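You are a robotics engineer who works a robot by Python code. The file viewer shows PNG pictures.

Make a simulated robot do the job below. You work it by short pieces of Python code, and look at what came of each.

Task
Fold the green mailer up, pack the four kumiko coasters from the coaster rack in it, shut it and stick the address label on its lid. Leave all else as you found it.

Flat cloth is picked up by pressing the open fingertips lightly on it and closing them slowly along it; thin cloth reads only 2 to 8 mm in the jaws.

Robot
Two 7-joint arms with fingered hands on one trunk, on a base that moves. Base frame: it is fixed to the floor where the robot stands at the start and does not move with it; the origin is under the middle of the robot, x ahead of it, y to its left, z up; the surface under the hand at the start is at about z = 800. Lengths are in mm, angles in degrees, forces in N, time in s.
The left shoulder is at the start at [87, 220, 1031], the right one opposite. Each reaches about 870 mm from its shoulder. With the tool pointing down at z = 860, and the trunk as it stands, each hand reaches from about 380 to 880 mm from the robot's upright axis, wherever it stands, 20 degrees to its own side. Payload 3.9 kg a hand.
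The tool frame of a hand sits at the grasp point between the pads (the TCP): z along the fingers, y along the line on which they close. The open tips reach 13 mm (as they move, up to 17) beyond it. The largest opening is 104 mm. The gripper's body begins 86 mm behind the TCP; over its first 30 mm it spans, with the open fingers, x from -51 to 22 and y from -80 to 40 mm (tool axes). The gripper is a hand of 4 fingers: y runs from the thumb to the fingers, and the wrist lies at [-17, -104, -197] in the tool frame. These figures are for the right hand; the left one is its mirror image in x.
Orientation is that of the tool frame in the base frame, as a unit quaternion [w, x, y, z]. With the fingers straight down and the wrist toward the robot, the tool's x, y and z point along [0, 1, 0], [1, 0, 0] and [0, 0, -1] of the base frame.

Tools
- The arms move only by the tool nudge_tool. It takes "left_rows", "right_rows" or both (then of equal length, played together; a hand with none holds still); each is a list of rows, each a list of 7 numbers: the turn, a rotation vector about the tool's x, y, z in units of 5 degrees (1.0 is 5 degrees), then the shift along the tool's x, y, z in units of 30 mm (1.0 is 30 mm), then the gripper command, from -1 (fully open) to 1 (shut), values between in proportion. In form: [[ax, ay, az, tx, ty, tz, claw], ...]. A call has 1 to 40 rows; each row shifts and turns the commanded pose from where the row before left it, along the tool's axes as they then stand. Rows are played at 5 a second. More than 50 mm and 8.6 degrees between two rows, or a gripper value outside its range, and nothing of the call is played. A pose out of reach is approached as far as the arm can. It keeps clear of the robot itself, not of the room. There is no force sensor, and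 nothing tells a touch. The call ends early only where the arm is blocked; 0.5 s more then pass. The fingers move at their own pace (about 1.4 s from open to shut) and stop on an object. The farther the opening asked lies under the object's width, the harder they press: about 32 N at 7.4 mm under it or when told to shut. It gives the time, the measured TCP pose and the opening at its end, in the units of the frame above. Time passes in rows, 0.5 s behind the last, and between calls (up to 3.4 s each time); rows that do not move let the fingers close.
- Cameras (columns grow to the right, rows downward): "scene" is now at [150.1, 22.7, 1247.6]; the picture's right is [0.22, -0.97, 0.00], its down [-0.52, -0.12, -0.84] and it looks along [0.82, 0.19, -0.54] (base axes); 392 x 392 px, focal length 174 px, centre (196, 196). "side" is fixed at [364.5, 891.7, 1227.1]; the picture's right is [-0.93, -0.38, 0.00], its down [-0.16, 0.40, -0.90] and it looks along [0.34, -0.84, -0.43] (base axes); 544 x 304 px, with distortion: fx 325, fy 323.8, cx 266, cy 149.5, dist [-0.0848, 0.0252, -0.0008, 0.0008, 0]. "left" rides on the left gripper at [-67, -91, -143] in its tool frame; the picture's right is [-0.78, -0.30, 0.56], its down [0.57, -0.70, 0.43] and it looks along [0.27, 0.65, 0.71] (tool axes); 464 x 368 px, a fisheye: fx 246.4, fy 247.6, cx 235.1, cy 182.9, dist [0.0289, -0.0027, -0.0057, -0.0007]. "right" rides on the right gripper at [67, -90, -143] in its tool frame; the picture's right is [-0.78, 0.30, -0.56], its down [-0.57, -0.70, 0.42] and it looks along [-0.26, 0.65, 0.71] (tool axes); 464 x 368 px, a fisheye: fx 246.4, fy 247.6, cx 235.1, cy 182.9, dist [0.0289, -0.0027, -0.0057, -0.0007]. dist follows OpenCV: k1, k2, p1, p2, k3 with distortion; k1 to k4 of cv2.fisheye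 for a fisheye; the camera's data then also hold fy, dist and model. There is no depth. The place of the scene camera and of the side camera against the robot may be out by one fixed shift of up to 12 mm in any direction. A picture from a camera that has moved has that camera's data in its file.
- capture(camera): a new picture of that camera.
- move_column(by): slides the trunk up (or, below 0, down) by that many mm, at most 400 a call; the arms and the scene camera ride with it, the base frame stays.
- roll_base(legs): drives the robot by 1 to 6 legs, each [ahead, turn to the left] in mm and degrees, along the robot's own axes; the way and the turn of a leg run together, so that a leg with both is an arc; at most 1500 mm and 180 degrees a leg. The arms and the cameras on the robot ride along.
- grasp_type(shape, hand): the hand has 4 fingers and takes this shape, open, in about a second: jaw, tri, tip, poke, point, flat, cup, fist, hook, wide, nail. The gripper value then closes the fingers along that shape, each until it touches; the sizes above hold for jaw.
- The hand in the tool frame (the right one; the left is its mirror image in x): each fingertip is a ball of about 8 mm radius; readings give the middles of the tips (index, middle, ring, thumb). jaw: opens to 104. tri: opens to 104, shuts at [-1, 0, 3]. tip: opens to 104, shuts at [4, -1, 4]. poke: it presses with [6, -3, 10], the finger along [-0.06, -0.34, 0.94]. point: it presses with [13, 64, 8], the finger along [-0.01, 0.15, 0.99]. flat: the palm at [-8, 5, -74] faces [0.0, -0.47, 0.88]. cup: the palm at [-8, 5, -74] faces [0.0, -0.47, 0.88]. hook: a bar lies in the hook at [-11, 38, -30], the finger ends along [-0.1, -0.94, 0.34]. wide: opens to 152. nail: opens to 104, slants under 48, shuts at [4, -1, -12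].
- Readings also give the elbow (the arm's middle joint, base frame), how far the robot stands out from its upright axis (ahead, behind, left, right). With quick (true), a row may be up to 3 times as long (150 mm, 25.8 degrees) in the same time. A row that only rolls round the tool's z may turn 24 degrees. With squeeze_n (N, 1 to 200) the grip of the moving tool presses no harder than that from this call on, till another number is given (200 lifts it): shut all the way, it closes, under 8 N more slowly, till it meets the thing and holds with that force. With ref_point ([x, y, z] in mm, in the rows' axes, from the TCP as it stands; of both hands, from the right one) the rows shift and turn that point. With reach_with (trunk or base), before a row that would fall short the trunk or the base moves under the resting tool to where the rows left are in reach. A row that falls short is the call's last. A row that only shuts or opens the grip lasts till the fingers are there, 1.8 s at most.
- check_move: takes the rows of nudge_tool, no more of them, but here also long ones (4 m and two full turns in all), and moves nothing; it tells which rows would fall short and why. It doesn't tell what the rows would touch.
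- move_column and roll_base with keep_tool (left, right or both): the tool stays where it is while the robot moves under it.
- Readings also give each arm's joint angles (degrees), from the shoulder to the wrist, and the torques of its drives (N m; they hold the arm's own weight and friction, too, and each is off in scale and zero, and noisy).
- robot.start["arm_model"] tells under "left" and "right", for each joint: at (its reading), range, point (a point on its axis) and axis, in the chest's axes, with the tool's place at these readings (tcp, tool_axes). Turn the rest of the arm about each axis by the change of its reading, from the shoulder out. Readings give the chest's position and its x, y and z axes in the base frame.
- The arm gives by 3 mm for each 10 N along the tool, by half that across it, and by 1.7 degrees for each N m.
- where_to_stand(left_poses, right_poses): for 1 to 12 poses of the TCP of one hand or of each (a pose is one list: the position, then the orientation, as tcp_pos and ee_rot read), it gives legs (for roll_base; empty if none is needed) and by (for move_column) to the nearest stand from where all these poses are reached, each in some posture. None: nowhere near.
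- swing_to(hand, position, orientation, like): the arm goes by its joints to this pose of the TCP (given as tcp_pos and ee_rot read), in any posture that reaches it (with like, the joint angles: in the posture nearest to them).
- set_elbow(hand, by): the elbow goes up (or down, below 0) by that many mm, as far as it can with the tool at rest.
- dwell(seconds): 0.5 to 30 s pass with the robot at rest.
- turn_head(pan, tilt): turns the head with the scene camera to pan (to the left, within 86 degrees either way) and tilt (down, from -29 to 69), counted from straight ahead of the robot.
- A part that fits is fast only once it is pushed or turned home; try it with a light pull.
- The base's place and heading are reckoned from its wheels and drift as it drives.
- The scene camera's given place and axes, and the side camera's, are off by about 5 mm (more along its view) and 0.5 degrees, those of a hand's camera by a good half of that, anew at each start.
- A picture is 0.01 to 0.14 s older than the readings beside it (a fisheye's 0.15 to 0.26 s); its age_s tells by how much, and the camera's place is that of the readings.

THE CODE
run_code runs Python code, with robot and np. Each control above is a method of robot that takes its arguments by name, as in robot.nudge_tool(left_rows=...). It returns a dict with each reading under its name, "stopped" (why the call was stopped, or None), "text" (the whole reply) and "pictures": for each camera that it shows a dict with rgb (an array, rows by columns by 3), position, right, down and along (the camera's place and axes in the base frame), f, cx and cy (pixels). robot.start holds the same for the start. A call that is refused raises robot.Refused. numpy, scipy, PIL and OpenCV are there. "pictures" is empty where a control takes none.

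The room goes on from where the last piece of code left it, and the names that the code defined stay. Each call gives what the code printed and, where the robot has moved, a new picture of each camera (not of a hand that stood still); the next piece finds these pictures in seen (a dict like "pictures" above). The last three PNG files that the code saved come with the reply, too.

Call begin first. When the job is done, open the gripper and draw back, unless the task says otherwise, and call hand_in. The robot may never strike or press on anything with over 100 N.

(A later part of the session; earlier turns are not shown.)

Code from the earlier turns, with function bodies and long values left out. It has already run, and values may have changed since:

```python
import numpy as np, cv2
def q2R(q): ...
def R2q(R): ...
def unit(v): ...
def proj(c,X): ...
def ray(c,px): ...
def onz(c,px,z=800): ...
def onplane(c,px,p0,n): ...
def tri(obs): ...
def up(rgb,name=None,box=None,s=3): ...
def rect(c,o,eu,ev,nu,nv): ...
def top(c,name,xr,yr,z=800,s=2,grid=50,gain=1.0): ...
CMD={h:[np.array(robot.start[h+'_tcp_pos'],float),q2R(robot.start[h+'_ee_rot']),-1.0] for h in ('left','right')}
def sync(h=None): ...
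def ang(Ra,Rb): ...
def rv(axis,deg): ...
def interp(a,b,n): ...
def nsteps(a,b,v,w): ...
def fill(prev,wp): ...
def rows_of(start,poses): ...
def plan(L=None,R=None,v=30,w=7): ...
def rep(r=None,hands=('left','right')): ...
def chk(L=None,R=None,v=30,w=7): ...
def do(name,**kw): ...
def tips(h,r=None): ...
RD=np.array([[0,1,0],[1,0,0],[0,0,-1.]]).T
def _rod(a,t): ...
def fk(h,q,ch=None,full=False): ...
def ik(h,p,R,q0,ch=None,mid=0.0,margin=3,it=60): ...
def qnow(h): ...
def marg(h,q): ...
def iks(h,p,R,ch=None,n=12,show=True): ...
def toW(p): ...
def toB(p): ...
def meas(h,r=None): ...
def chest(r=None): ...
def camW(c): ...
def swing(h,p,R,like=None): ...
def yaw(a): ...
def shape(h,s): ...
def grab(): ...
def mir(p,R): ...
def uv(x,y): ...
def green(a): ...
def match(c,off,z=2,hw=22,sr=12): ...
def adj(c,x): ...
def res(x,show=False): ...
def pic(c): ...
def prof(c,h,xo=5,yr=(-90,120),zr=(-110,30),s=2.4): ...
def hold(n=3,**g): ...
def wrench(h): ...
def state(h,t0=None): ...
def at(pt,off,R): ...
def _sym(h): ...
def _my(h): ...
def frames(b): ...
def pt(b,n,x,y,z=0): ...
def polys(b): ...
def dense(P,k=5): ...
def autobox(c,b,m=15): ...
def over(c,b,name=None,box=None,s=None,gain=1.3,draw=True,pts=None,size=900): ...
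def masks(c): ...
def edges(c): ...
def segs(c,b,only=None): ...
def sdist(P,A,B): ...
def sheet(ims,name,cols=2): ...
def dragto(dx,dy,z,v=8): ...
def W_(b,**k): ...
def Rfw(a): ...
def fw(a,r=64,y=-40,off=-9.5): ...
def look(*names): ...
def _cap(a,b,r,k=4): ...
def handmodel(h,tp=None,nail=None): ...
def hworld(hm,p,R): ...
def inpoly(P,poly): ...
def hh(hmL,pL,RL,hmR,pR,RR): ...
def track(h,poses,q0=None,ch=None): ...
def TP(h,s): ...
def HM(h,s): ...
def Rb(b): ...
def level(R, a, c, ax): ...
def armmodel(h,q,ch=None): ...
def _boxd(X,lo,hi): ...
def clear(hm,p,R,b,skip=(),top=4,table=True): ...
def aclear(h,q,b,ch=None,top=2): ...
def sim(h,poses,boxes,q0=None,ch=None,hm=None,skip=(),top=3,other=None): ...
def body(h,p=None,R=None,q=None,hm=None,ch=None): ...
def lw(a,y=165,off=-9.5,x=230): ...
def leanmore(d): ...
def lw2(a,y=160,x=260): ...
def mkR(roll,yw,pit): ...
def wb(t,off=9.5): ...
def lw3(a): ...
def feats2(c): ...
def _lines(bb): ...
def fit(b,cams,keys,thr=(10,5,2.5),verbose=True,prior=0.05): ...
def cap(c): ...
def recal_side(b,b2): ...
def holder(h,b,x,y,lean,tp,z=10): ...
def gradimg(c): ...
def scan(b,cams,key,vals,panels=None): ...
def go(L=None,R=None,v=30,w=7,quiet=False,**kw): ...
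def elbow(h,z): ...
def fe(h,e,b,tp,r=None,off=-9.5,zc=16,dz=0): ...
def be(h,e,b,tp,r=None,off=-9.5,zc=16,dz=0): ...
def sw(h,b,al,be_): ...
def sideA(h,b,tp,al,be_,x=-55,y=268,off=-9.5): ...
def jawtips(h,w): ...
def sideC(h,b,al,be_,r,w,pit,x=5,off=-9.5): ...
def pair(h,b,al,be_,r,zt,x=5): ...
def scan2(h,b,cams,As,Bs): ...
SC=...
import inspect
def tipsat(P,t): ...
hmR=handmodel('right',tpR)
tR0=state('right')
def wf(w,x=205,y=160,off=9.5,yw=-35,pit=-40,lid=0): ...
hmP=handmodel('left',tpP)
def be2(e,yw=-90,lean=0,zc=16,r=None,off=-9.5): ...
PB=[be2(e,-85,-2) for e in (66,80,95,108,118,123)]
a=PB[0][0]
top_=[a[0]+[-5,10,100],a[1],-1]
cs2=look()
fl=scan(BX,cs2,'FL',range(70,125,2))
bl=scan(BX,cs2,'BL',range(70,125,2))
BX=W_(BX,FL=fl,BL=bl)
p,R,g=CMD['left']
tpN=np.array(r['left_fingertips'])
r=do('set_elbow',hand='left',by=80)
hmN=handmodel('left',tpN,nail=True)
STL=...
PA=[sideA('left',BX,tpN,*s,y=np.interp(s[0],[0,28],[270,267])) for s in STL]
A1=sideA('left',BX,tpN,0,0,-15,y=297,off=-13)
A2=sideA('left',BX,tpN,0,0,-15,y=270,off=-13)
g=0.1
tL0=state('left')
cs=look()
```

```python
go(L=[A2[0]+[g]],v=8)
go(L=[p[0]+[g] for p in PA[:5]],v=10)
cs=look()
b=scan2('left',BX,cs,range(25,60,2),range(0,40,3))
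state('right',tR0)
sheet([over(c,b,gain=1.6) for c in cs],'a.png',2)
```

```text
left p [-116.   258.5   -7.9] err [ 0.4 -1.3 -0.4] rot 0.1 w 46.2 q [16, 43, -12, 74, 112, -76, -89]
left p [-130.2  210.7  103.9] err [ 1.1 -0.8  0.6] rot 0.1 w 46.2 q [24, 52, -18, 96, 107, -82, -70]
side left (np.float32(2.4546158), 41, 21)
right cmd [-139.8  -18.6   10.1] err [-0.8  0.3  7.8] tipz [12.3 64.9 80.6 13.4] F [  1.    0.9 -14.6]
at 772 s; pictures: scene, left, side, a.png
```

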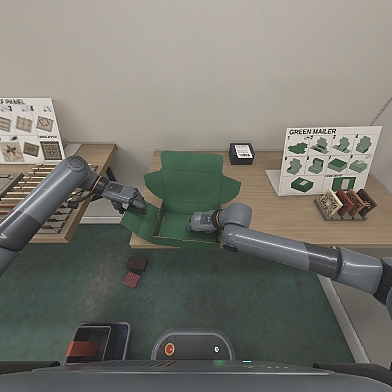

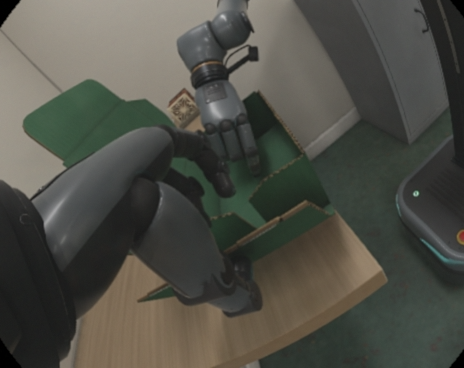

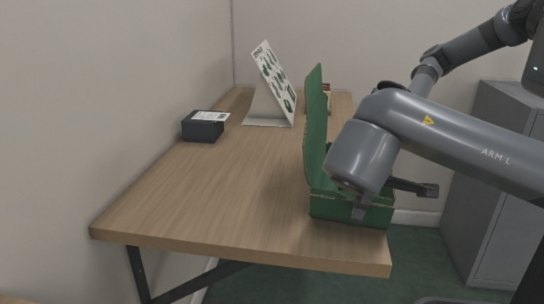

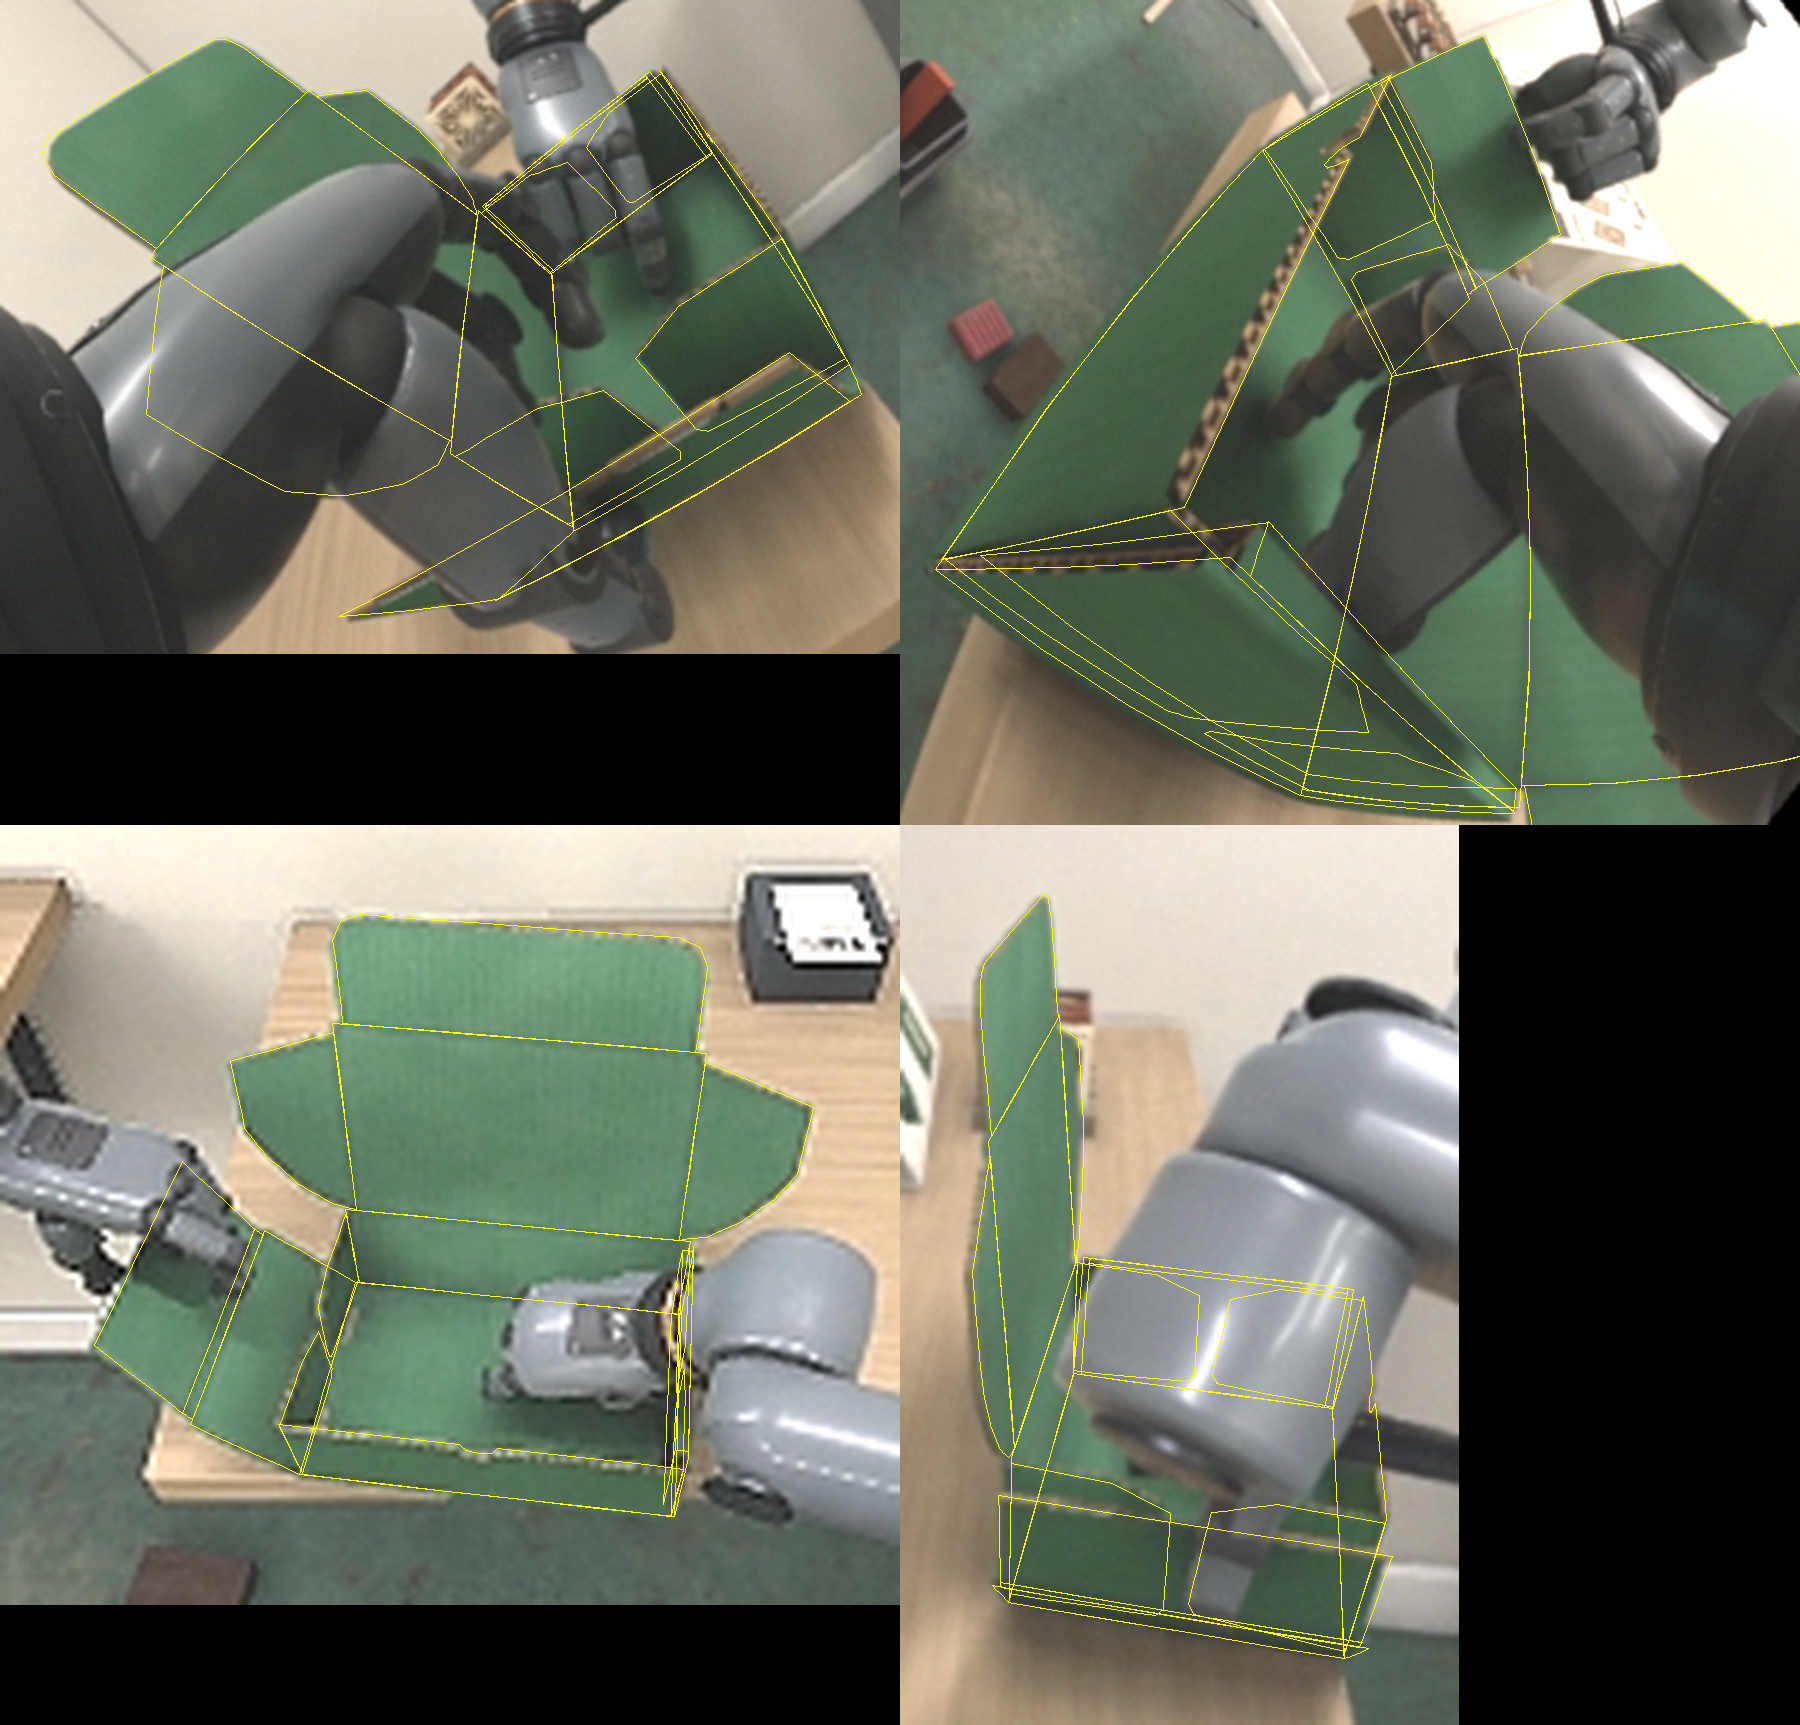

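```python
print([hh(hmN,p[0][0],p[0][1],hmR,*meas('right')) for p in PA[-3:]])
go(L=[p[0]+[g] for p in PA[5:10]],v=9)
cs=look()
b=scan2('left',BX,cs,range(76,100,2),range(20,60,3))
state('right',tR0)
back_=[sideA('left',BX,tpN,a_,b_,-12,y=267)[0]+[g] for a_,b_ in [(84,30),(72,24),(60,18),(54,14)]]
go(L=back_,v=12)
p,R,_=CMD['left']
cs2=look()
b2=scan2('left',BX,cs2,range(46,80,2),range(0,50,3))
sheet([over(cs[1],b,gain=1.6),over(cs[2],b,gain=1.6),over(cs2[0],b2,gain=1.6),over(cs2[2],b2,gain=1.6)],'a.png',2)
```

```text
[('f0', 'palm', 41), ('f0', 'palm', 23), ('f0', 'palm', 2)]
left p [-141.9   81.5  127.8] err [1.  0.9 0.6] rot 0.2 w 46.4 q [37, 46, -36, 111, 86, -77, -41]
side left (np.float32(2.113193), 90, 41)
right cmd [-139.8  -18.6   10.1] err [-0.8  0.4  7.8] tipz [12.3 64.9 80.6 13.4] F [  1.3   0.9 -15. ]
left p [-129.2  190.2  119.8] err [ 1.4 -0.9  1. ] rot 0.4 w 46.5 q [25, 52, -20, 100, 106, -81, -65]
side left (np.float32(2.323597), 52, 24)
at 780 s; pictures: scene, left, side, a.png
```

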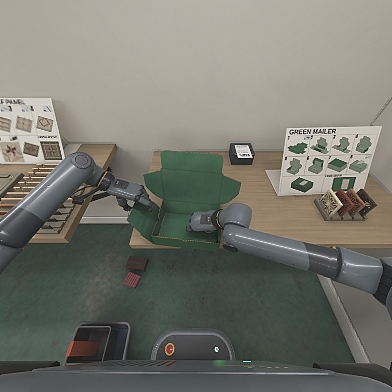

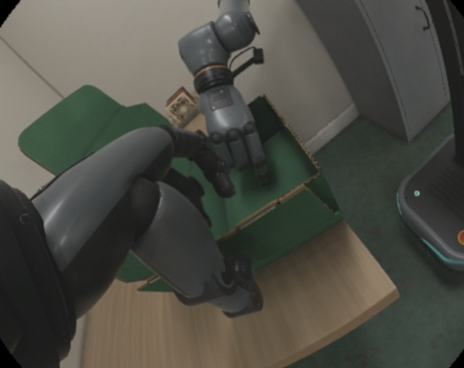

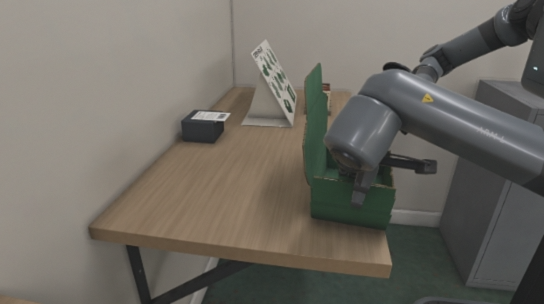

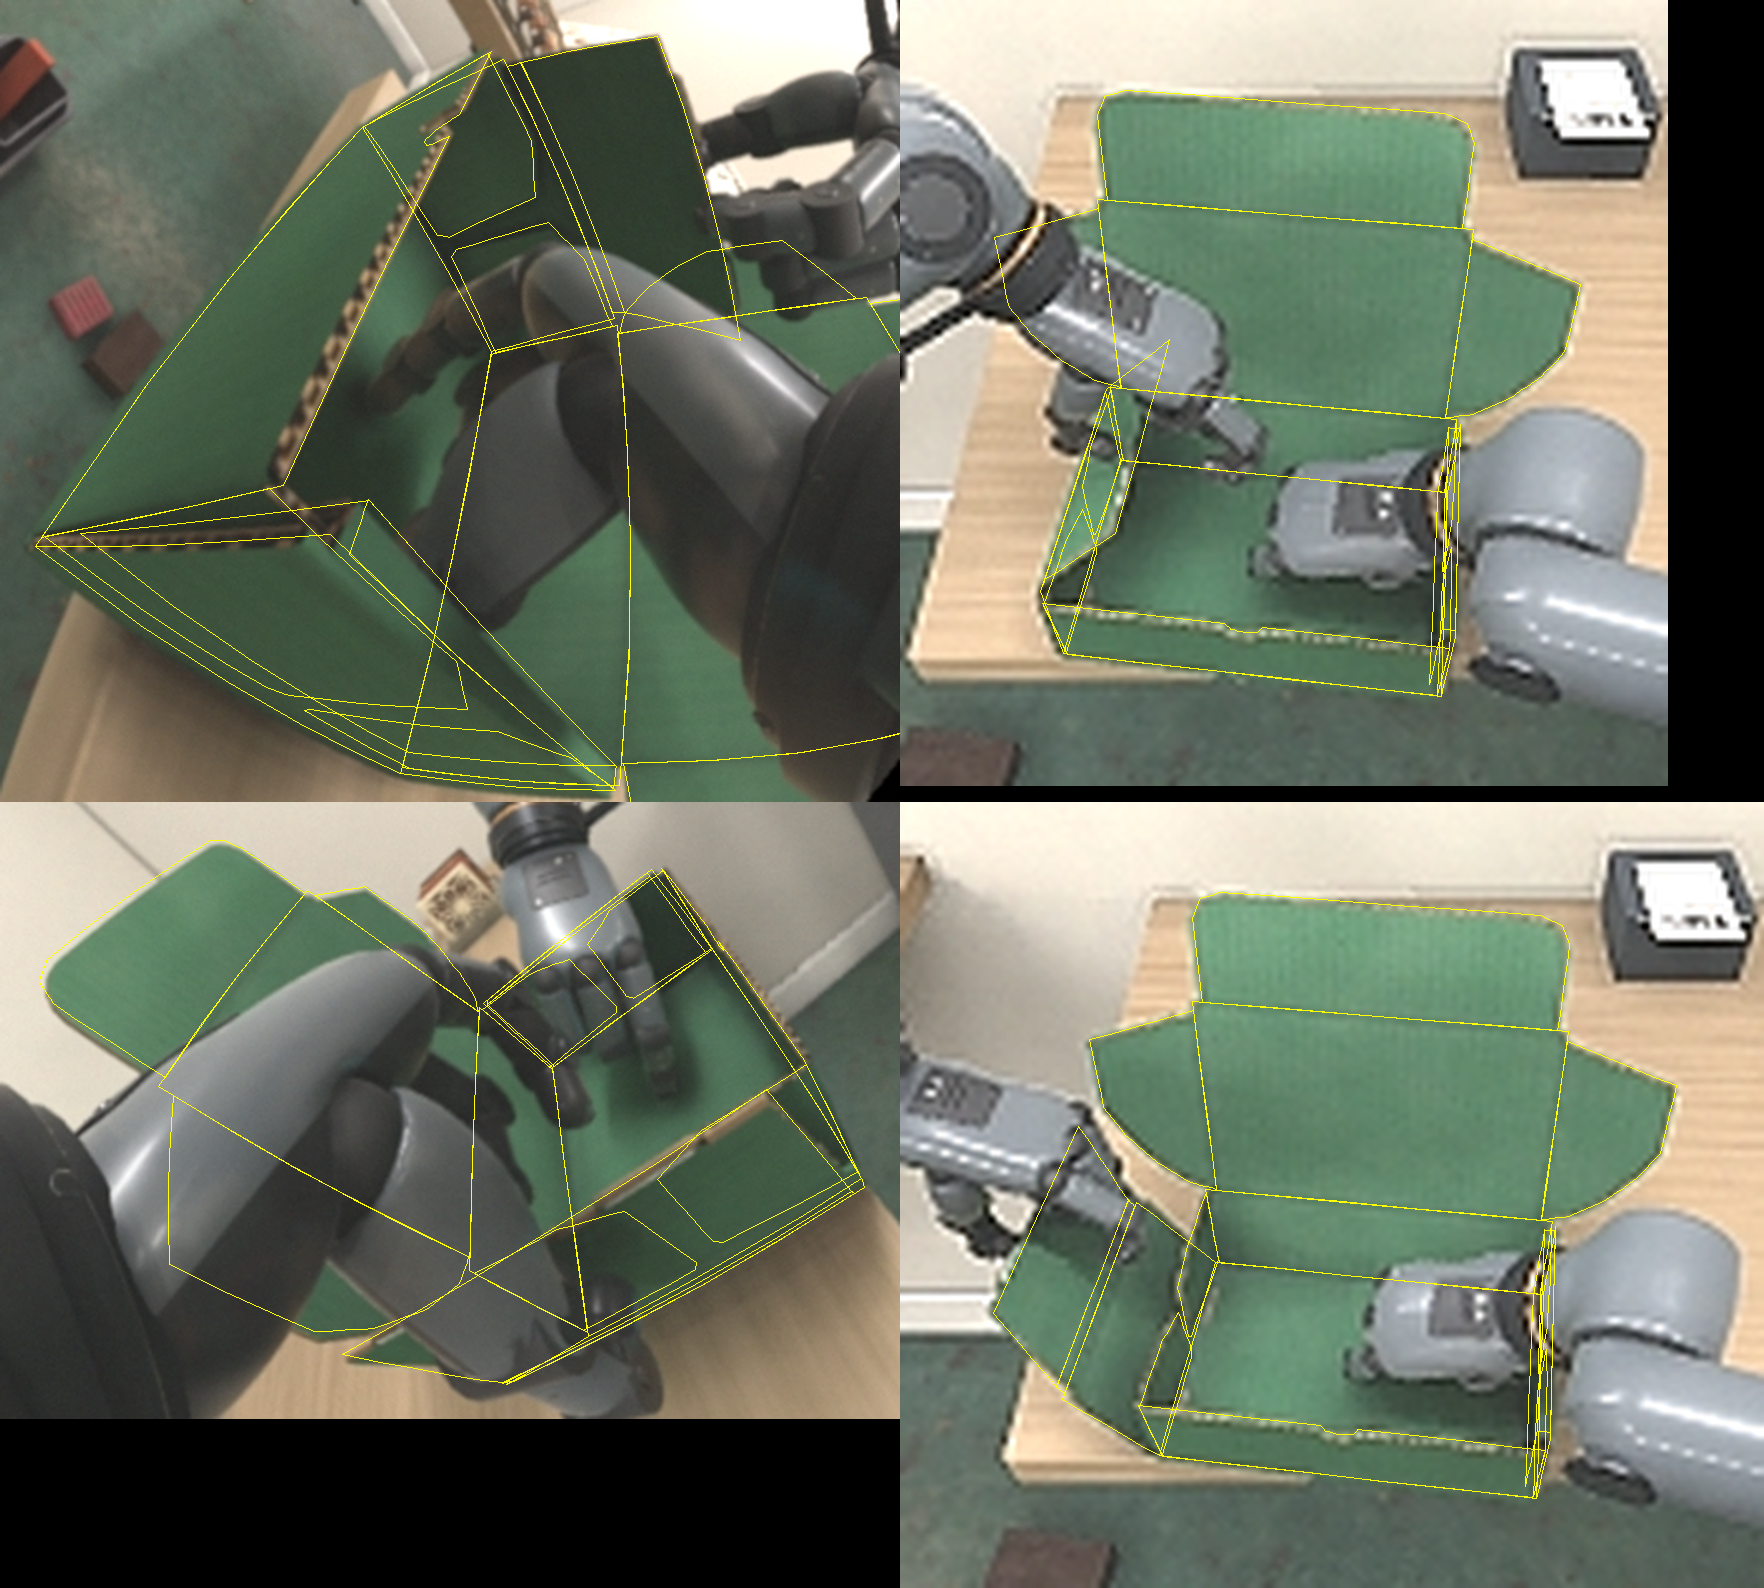

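```python
p,R,_=CMD['left']
go(L=[[p+[1,8,0],R,g],[p+[2,14,35],R,g],[p+[2,20,75],R,g]],v=10)
shape('left','jaw'); do('dwell',seconds=0.8)
cs2=look()
BX=scan2('left',BX,cs2,range(36,70,2),range(0,50,3))
PC=[sideC('left',BX,*s,x=0) for s in SC]
pR_,RR_=meas('right')
for s,P in zip(SC,PC): print(s,hh(handmodel('left',P[2]),P[0][0],P[0][1],hmR,pR_,RR_))
sheet([over(c,BX,gain=1.6) for c in cs2],'a.png',2)
```

```text
left p [-126.6  210.8  194.7] err [ 1.9 -0.3  0.9] rot 0.4 w 46.5 q [29, 57, -14, 102, 112, -86, -60]
left jaw [[-11.9, 55.4, 3.6], [10.7, 55.7, 3.7], [33.5, 52.2, 1.9], [0.0, -58.9, 1.7]]
side left (np.float32(2.2895594), 56, 15)
(64, 14, 55, 62, -38) ('t0', 'f0', 168)
(72, 18, 55, 62, -38) ('t0', 'f0', 152)
(80, 20, 55, 62, -38) ('t1', 'f2', 133)
(87, 28, 55, 62, -37) ('t1', 'f2', 109)
(89, 45, 55, 62, -36) ('t1', 'f2', 87)
(89, 62, 55, 62, -34) ('t1', 'f2', 71)
(89, 80, 55, 62, -32) ('t0', 'f0', 58)
(89, 95, 55, 58.5, -22.5) ('t0', 'f0', 46)
(89, 110, 55, 55, -13) ('t0', 'f0', 38)
(89, 118, 55, 51.5, -8.5) ('f0', 'f0', 35)
(89, 127, 54, 48, -4) ('f0', 'f0', 33)
(89, 135, 53, 43.5, 0) ('f0', 'f0', 32)
(89, 142, 52, 39.5, 1.6) ('f0', 'f0', 33)
(89, 149, 51, 35, 2.5) ('f0', 'f0', 34)
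(89, 155, 50, 30, 3) ('f0', 'f0', 35)
(89.5, 162, 50, 25, 3.5) ('f0', 'f0', 36)
(90, 168, 50, 20, 4) ('f0', 'f0', 38)
(90, 174, 50, 15, 3.5) ('f0', 'f0', 42)
(90, 180, 50, 10, 3) ('f0', 'f0', 47)
at 785 s; pictures: scene, left, side, a.png
```

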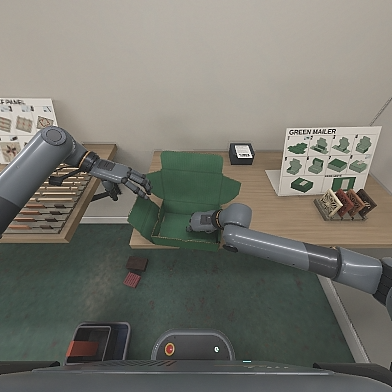

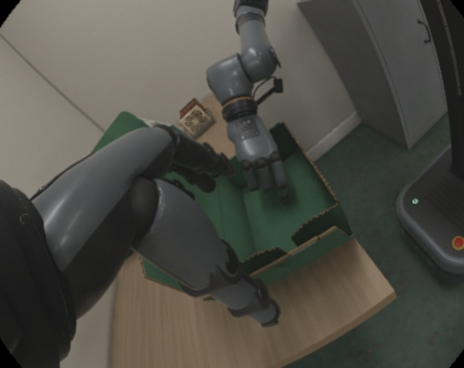

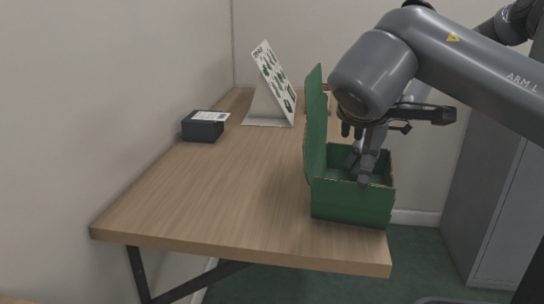

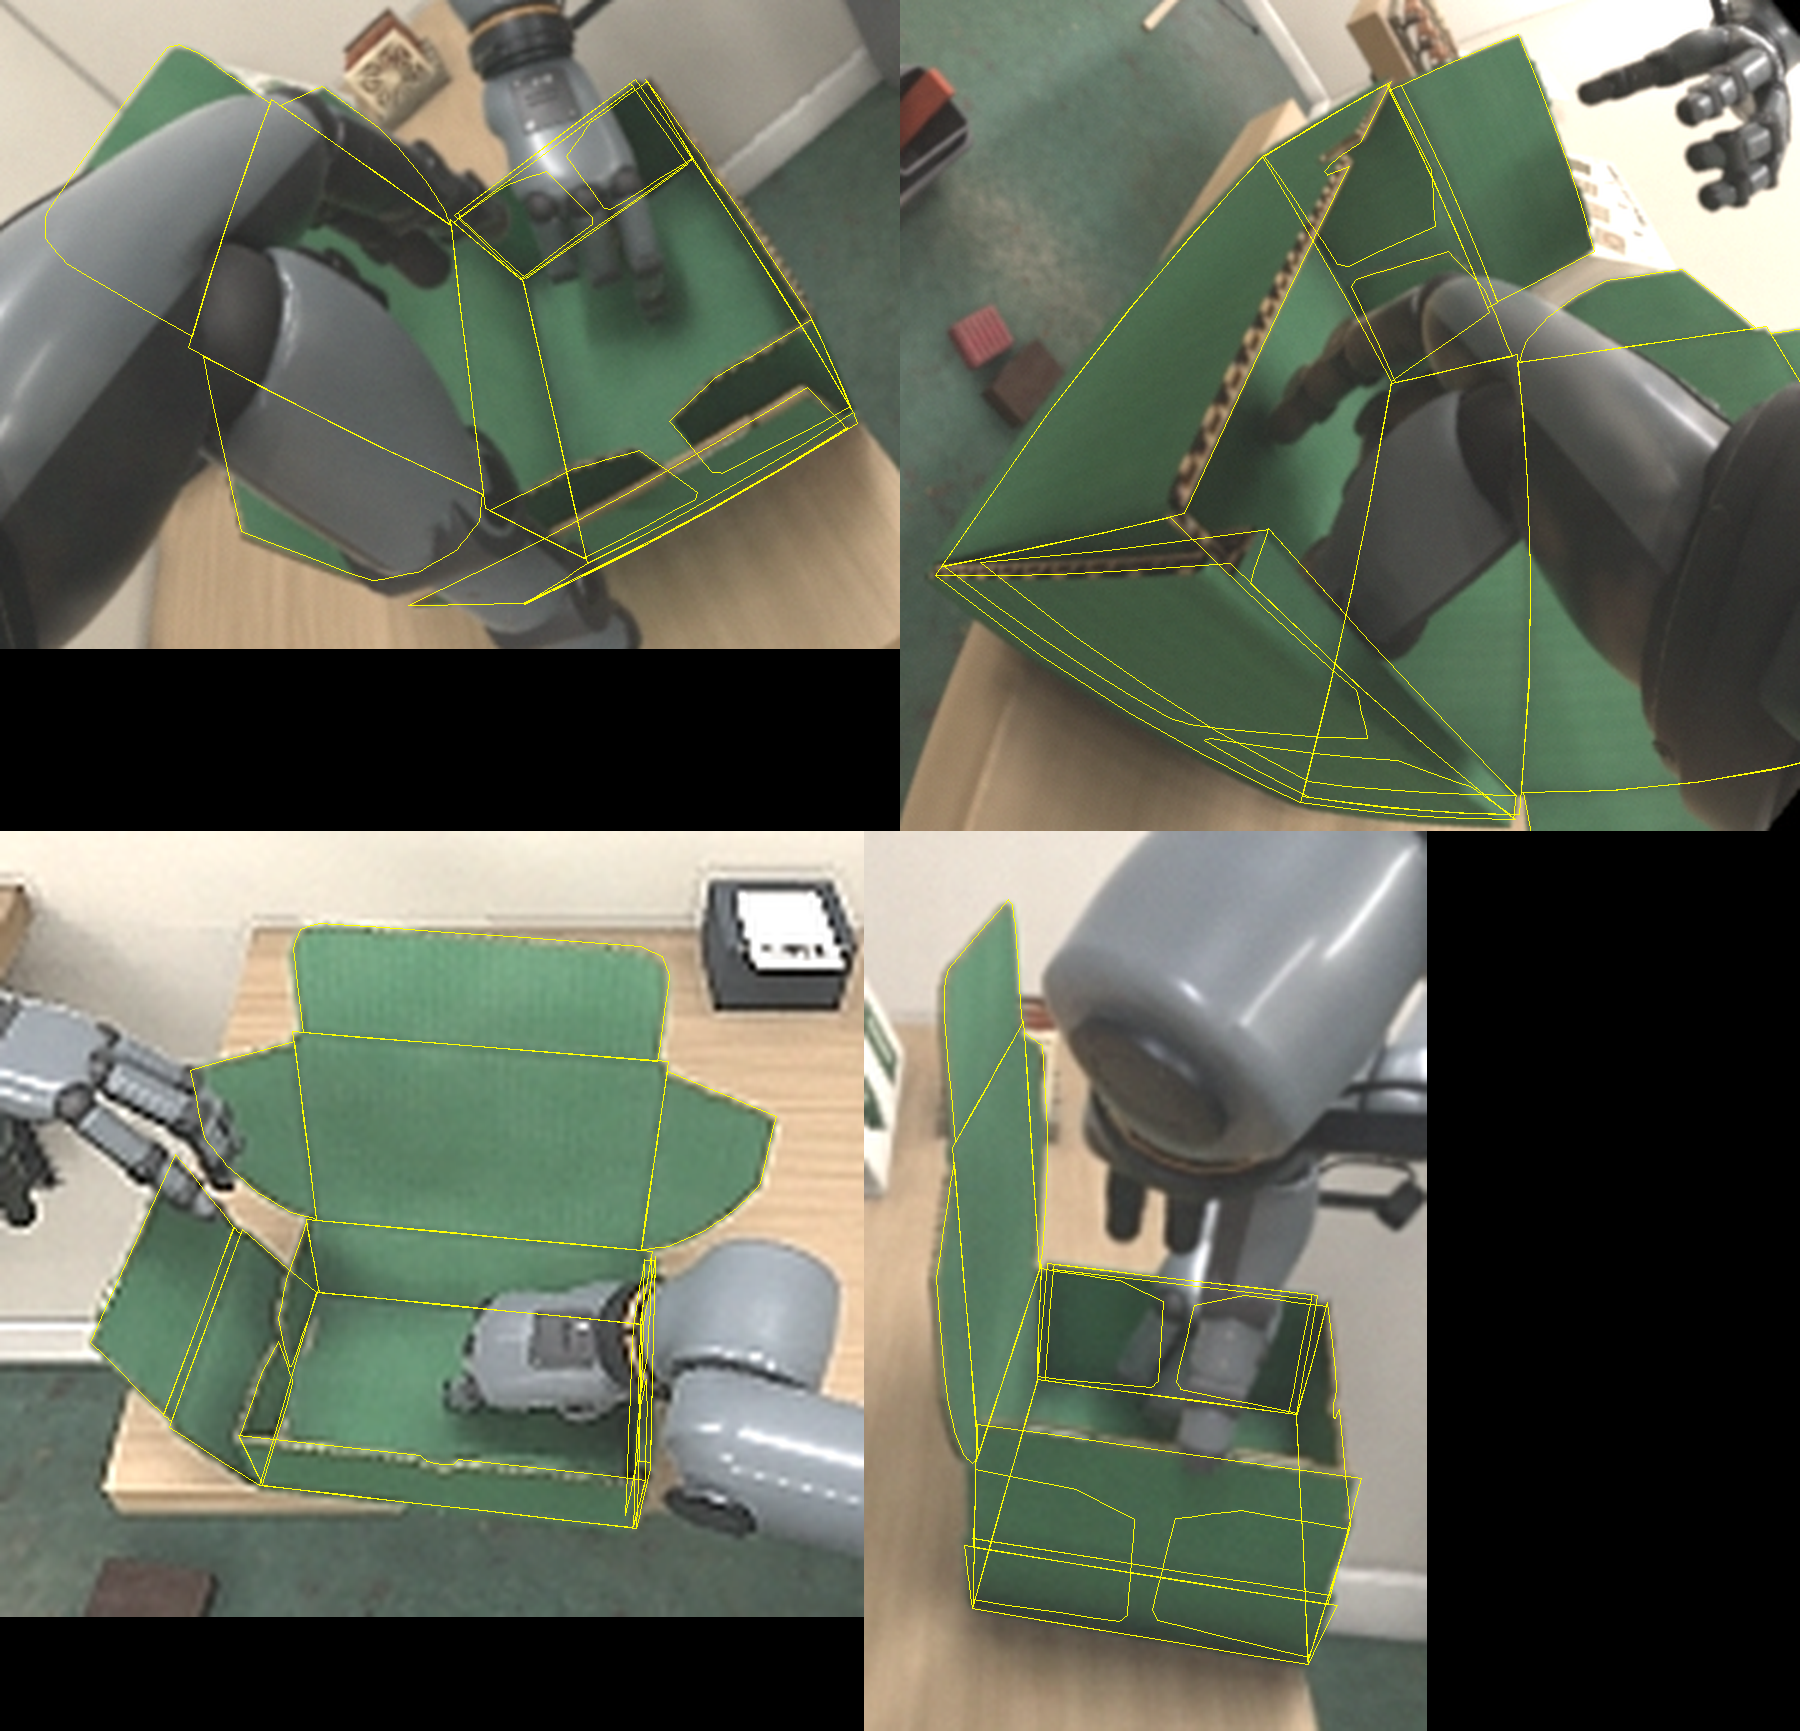

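```python
PC=[sideC('left',BX,*s,x=3) for s in SC]
A0=sideC('left',BX,56,16,55,62,-38,x=3,off=-26); a=A0[0]
L=[[a[0]+[0,8,75],a[1],a[2]],[a[0]+[0,6,20],a[1],a[2]],a]
print(CMD['left'][0],a[0])
sim('left',L+[p[0] for p in PC],[BX]*3+[p[1] for p in PC],hm=handmodel('left',A0[2]))
```

```text
[-128.51824411  211.10325448  193.83176258] [-119.42351     265.45548551   96.61822057]
  [29, 55, -12, 74, 132, -96, -83] m18  [('wr-strips', 173), ('wr-table2', 202)] [('t1-IL', 46), ('t0-IL', 46), ('t2-IL', 49)] 
  [29, 52, -17, 68, 130, -96, -90] m19  [('wr-strips', 121), ('wr-table2', 148)] [('t1-IL', 15), ('t0-IL', 15), ('f1-IL', 15)] 
  [30, 50, -18, 66, 129, -95, -92] m19  [('wr-strips', 104), ('wr-table2', 130)] [('f2-IL', 10), ('f1-IL', 11), ('f0-IL', 11)] 
  [26, 48, -15, 74, 126, -92, -86] m22  [('wr-strips', 131), ('wr-table2', 152)] [('f1-IL', -3), ('f0-IL', -3), ('f2-IL', -2)] 
  [25, 47, -13, 79, 124, -90, -83] m24  [('wr-strips', 151), ('wr-table2', 168)] [('t1-IL', 0), ('t0-IL', 0), ('f1-IL', 1)] 
  [24, 45, -12, 83, 122, -89, -80] m26  [('wr-WL', 161), ('wr-strips', 167)] [('t1-IL', 0), ('t0-IL', 0), ('f1-IL', 3)] 
  [23, 43, -13, 87, 119, -86, -78] m29  [('wr-WL', 138), ('fore-WL', 156)] [('t0-IL', 0), ('t1-IL', 0), ('t2-IL', 3)] 
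  [22, 41, -14, 89, 117, -84, -76] m31  [('wr-WL', 119), ('fore-WL', 138)] [('t0-IL', 0), ('t1-IL', 0), ('t2-IL', 4)] 
  [22, 40, -16, 91, 114, -82, -75] m33  [('wr-WL', 105), ('fore-WL', 125)] [('t0-IL', 0), ('t1-IL', 0), ('t2-IL', 4)] 
  [23, 40, -18, 91, 112, -80, -75] m34  [('wr-WL', 93), ('fore-WL', 112)] [('t0-IL', 0), ('t1-IL', 0), ('t3-OL', 1)] 
  [25, 44, -24, 96, 106, -76, -70] m39  [('wr-WL', 78), ('fore-WL', 109)] [('t0-IL', 1), ('t1-IL', 1), ('t3-OL', 2)] 
  [29, 48, -32, 100, 100, -72, -63] m42  [('wr-WL', 63), ('wr-lid', 110)] [('th-OL', 2), ('th-SL', 2), ('t0-IL', 2)] 
  [32, 50, -37, 101, 97, -71, -60] m42  [('wr-WL', 56), ('wr-lid', 101)] [('th-OL', 1), ('th-SL', 2), ('t0-IL', 3)] 
  [35, 51, -41, 102, 95, -69, -57] m41  [('wr-WL', 52), ('wr-lid', 93)] [('th-OL', 2), ('th-SL', 3), ('t0-IL', 5)] 
  [38, 53, -46, 103, 93, -68, -54] m40  [('wr-WL', 48), ('wr-lid', 85)] [('th-SL', 3), ('th-OL', 3), ('t1-IL', 7)] 
  [39, 53, -48, 103, 92, -67, -53] m40  [('wr-WL', 47), ('wr-lid', 82)] [('th-OL', 3), ('th-SL', 3), ('th-IL', 9)] 
  [40, 54, -50, 103, 92, -67, -53] m40  [('wr-WL', 45), ('wr-lid', 82)] [('th-OL', 4), ('th-SL', 4), ('th-IL', 8)] 
  [41, 54, -51, 103, 92, -66, -53] m40  [('wr-WL', 45), ('wr-lid', 82)] [('th-OL', 4), ('th-SL', 4), ('th-IL', 9)] 
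  [41, 54, -51, 103, 92, -66, -53] m41  [('wr-WL', 43), ('wr-lid', 82)] [('th-OL', 4), ('th-SL', 4), ('th-IL', 10)] 
  [41, 54, -52, 103, 91, -65, -53] m41  [('wr-WL', 43), ('wr-lid', 82)] [('th-OL', 5), ('th-SL', 5), ('th-IL', 12)] 
  [41, 55, -52, 102, 92, -65, -54] m41  [('wr-WL', 43), ('wr-lid', 84)] [('th-OL', 7), ('th-SL', 7), ('th-IL', 14)] 
  [40, 55, -51, 102, 93, -65, -55] m42  [('wr-WL', 44), ('wr-lid', 86)] [('th-OL', 10), ('th-SL', 10), ('th-IL', 17)]
at 785 s; pictures: none, as the robot has not moved
```

```python
p,R,g_=CMD['left']
go(L=[[p+[0,25,0],R,a[2]]]+L,v=20,squeeze_n=200)
tL0=state('left')
go(L=[p[0] for p in PC[:4]],v=10)
go(L=[p[0] for p in PC[4:8]],v=8)
state('left',tL0); state('right',tR0)
cs=look()
b=scan2('left',BX,cs,range(80,102,2),range(60,120,3))
sheet([over(c,b,gain=1.6) for c in cs],'a.png',2)
```

```text
left p [-117.   264.7   95.3] err [ 2.4 -0.7 -1.3] rot 0.2 w 62.0 q [28, 45, -10, 66, 122, -99, -89]
left cmd [-119.4  265.5   96.6] err [ 2.4 -0.7 -1.3] tipz [116.2 115.8 118.4  68.9] 
left p [-129.9  165.9  120.2] err [ 0.7  0.4 -0.5] rot 0.1 w 61.9 q [23, 44, -14, 87, 120, -86, -78]
left p [-134.8  120.3   82.2] err [ 0.7 -0.3  2.1] rot 0.4 w 56.7 q [26, 44, -24, 96, 106, -76, -70]
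left cmd [-135.6  120.5   80.1] err [ 0.7 -0.3  2.1] tipz [91.3 92.7 93.2 65.3] F [  4.3 -11.2  -7.6]
right cmd [-139.8  -18.6   10.1] err [-0.8  0.4  7.8] tipz [12.3 64.9 80.7 13.5] F [  0.1   1.7 -14.3]
side left (np.float32(2.2708445), 88, 96)
at 794 s; pictures: scene, left, side, a.png
```

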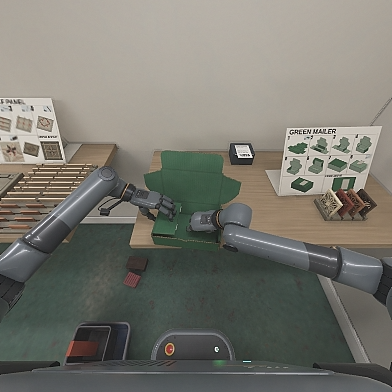

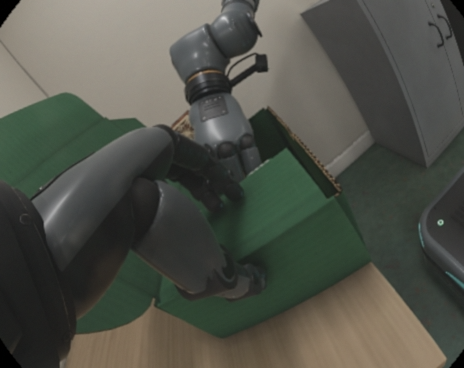

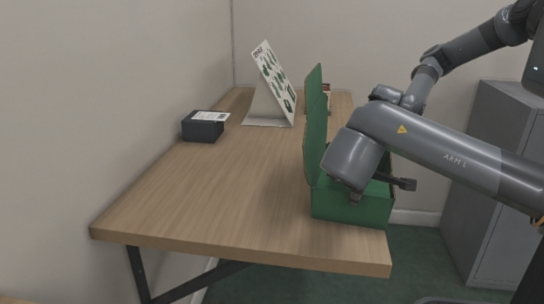

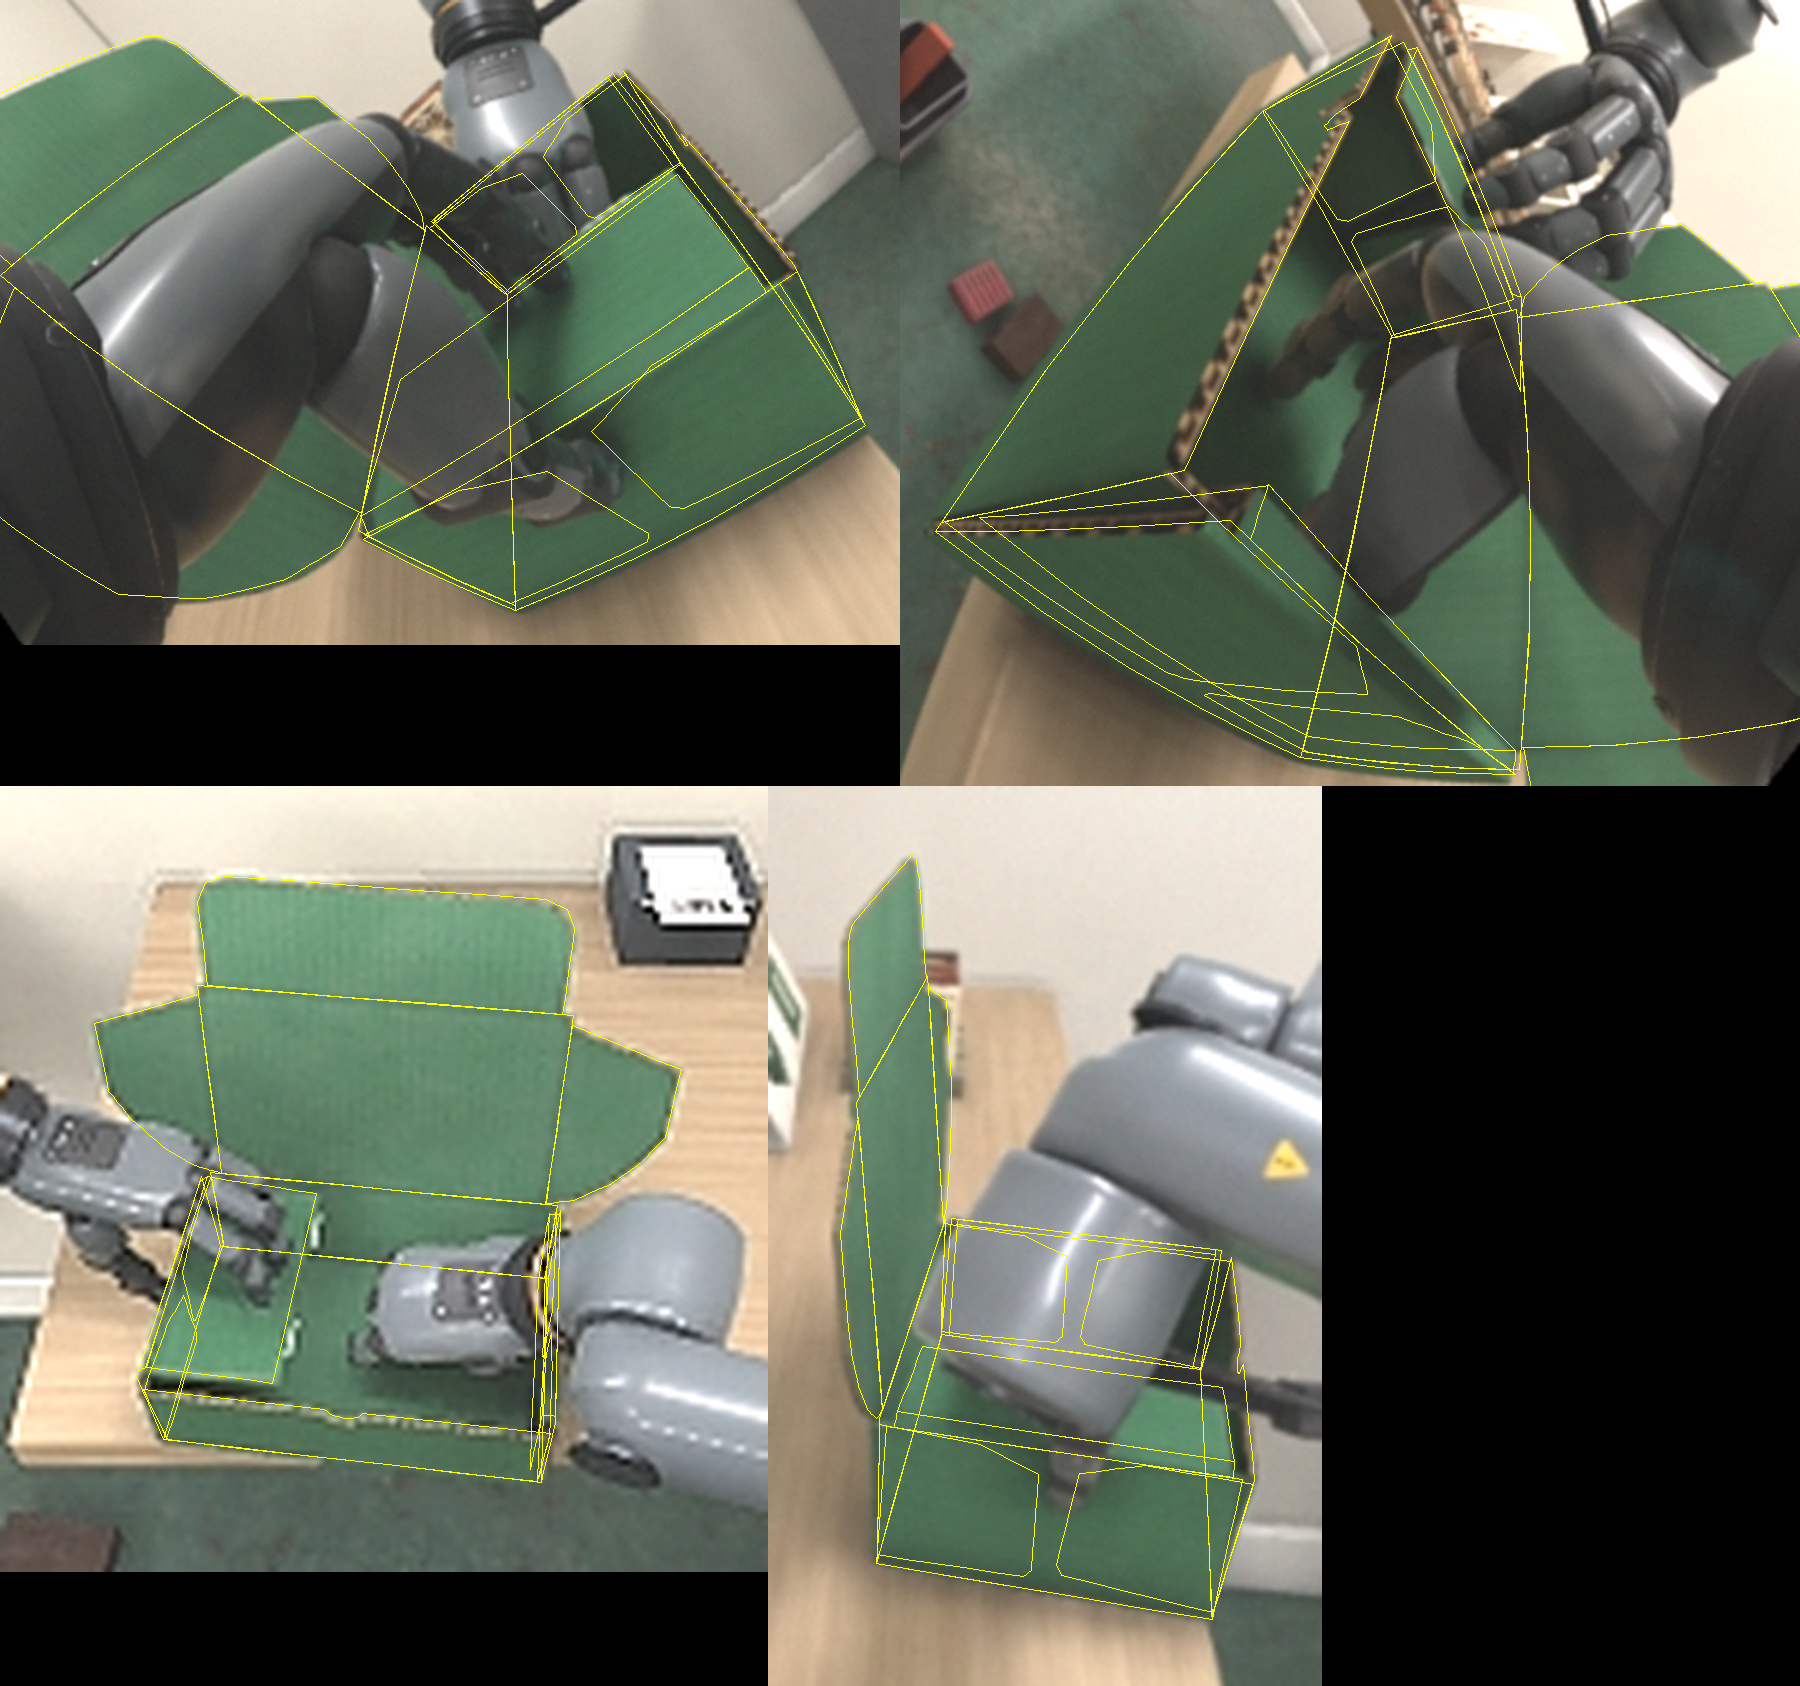

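```python
go(L=[p[0] for p in PC[8:14]],v=5,w=4)
state('left',tL0)
go(L=[p[0] for p in PC[14:]],v=4,w=4)
state('left',tL0); state('right',tR0)
r=hold(6,left=1.0,squeeze_n=200)
state('left',tL0)
cs=look()
BX=W_(BX,OL=90,SL=90,IL=90,FL=90,BL=90)
sheet([over(c,BX,gain=1.7,draw=i>1) for i,c in enumerate(cs)],'a.png',2)
```

```text
left p [-133.   130.3   51. ] err [1.7 1.7 2.1] rot 0.5 w 34.5 q [32, 46, -38, 103, 84, -76, -54]
left cmd [-134.7  128.5   48.9] err [1.7 1.7 2.1] tipz [46.9 47.  49.6 49.7] F [  7.9 -14.9 -12.5]
left p [-133.2  141.1   40.5] err [0.2 1.2 5.9] rot 0.5 w 18.0 q [32, 47, -38, 101, 84, -75, -56]
left cmd [-133.4  139.8   34.6] err [0.2 1.2 5.9] tipz [38.8 39.1 39.8 42.5] F [ 11.5 -14.9 -20.7]
right cmd [-139.8  -18.6   10.1] err [-1.1  0.1  7.9] tipz [12.6 65.  80.8 13.5] F [  1.9   4.1 -16.4]
left w 14.0 [[-8.5, 9.6, 2.0], [10.9, 11.7, 0.9], [30.2, 10.4, -0.4], [0.7, -11.3, 0.1]]
left cmd [-133.4  139.8   34.6] err [0.3 0.9 7.2] tipz [39.3 40.4 41.9 42.3] F [  9.8 -13.3 -19.4]
at 800 s; pictures: scene, left, side, a.png
```

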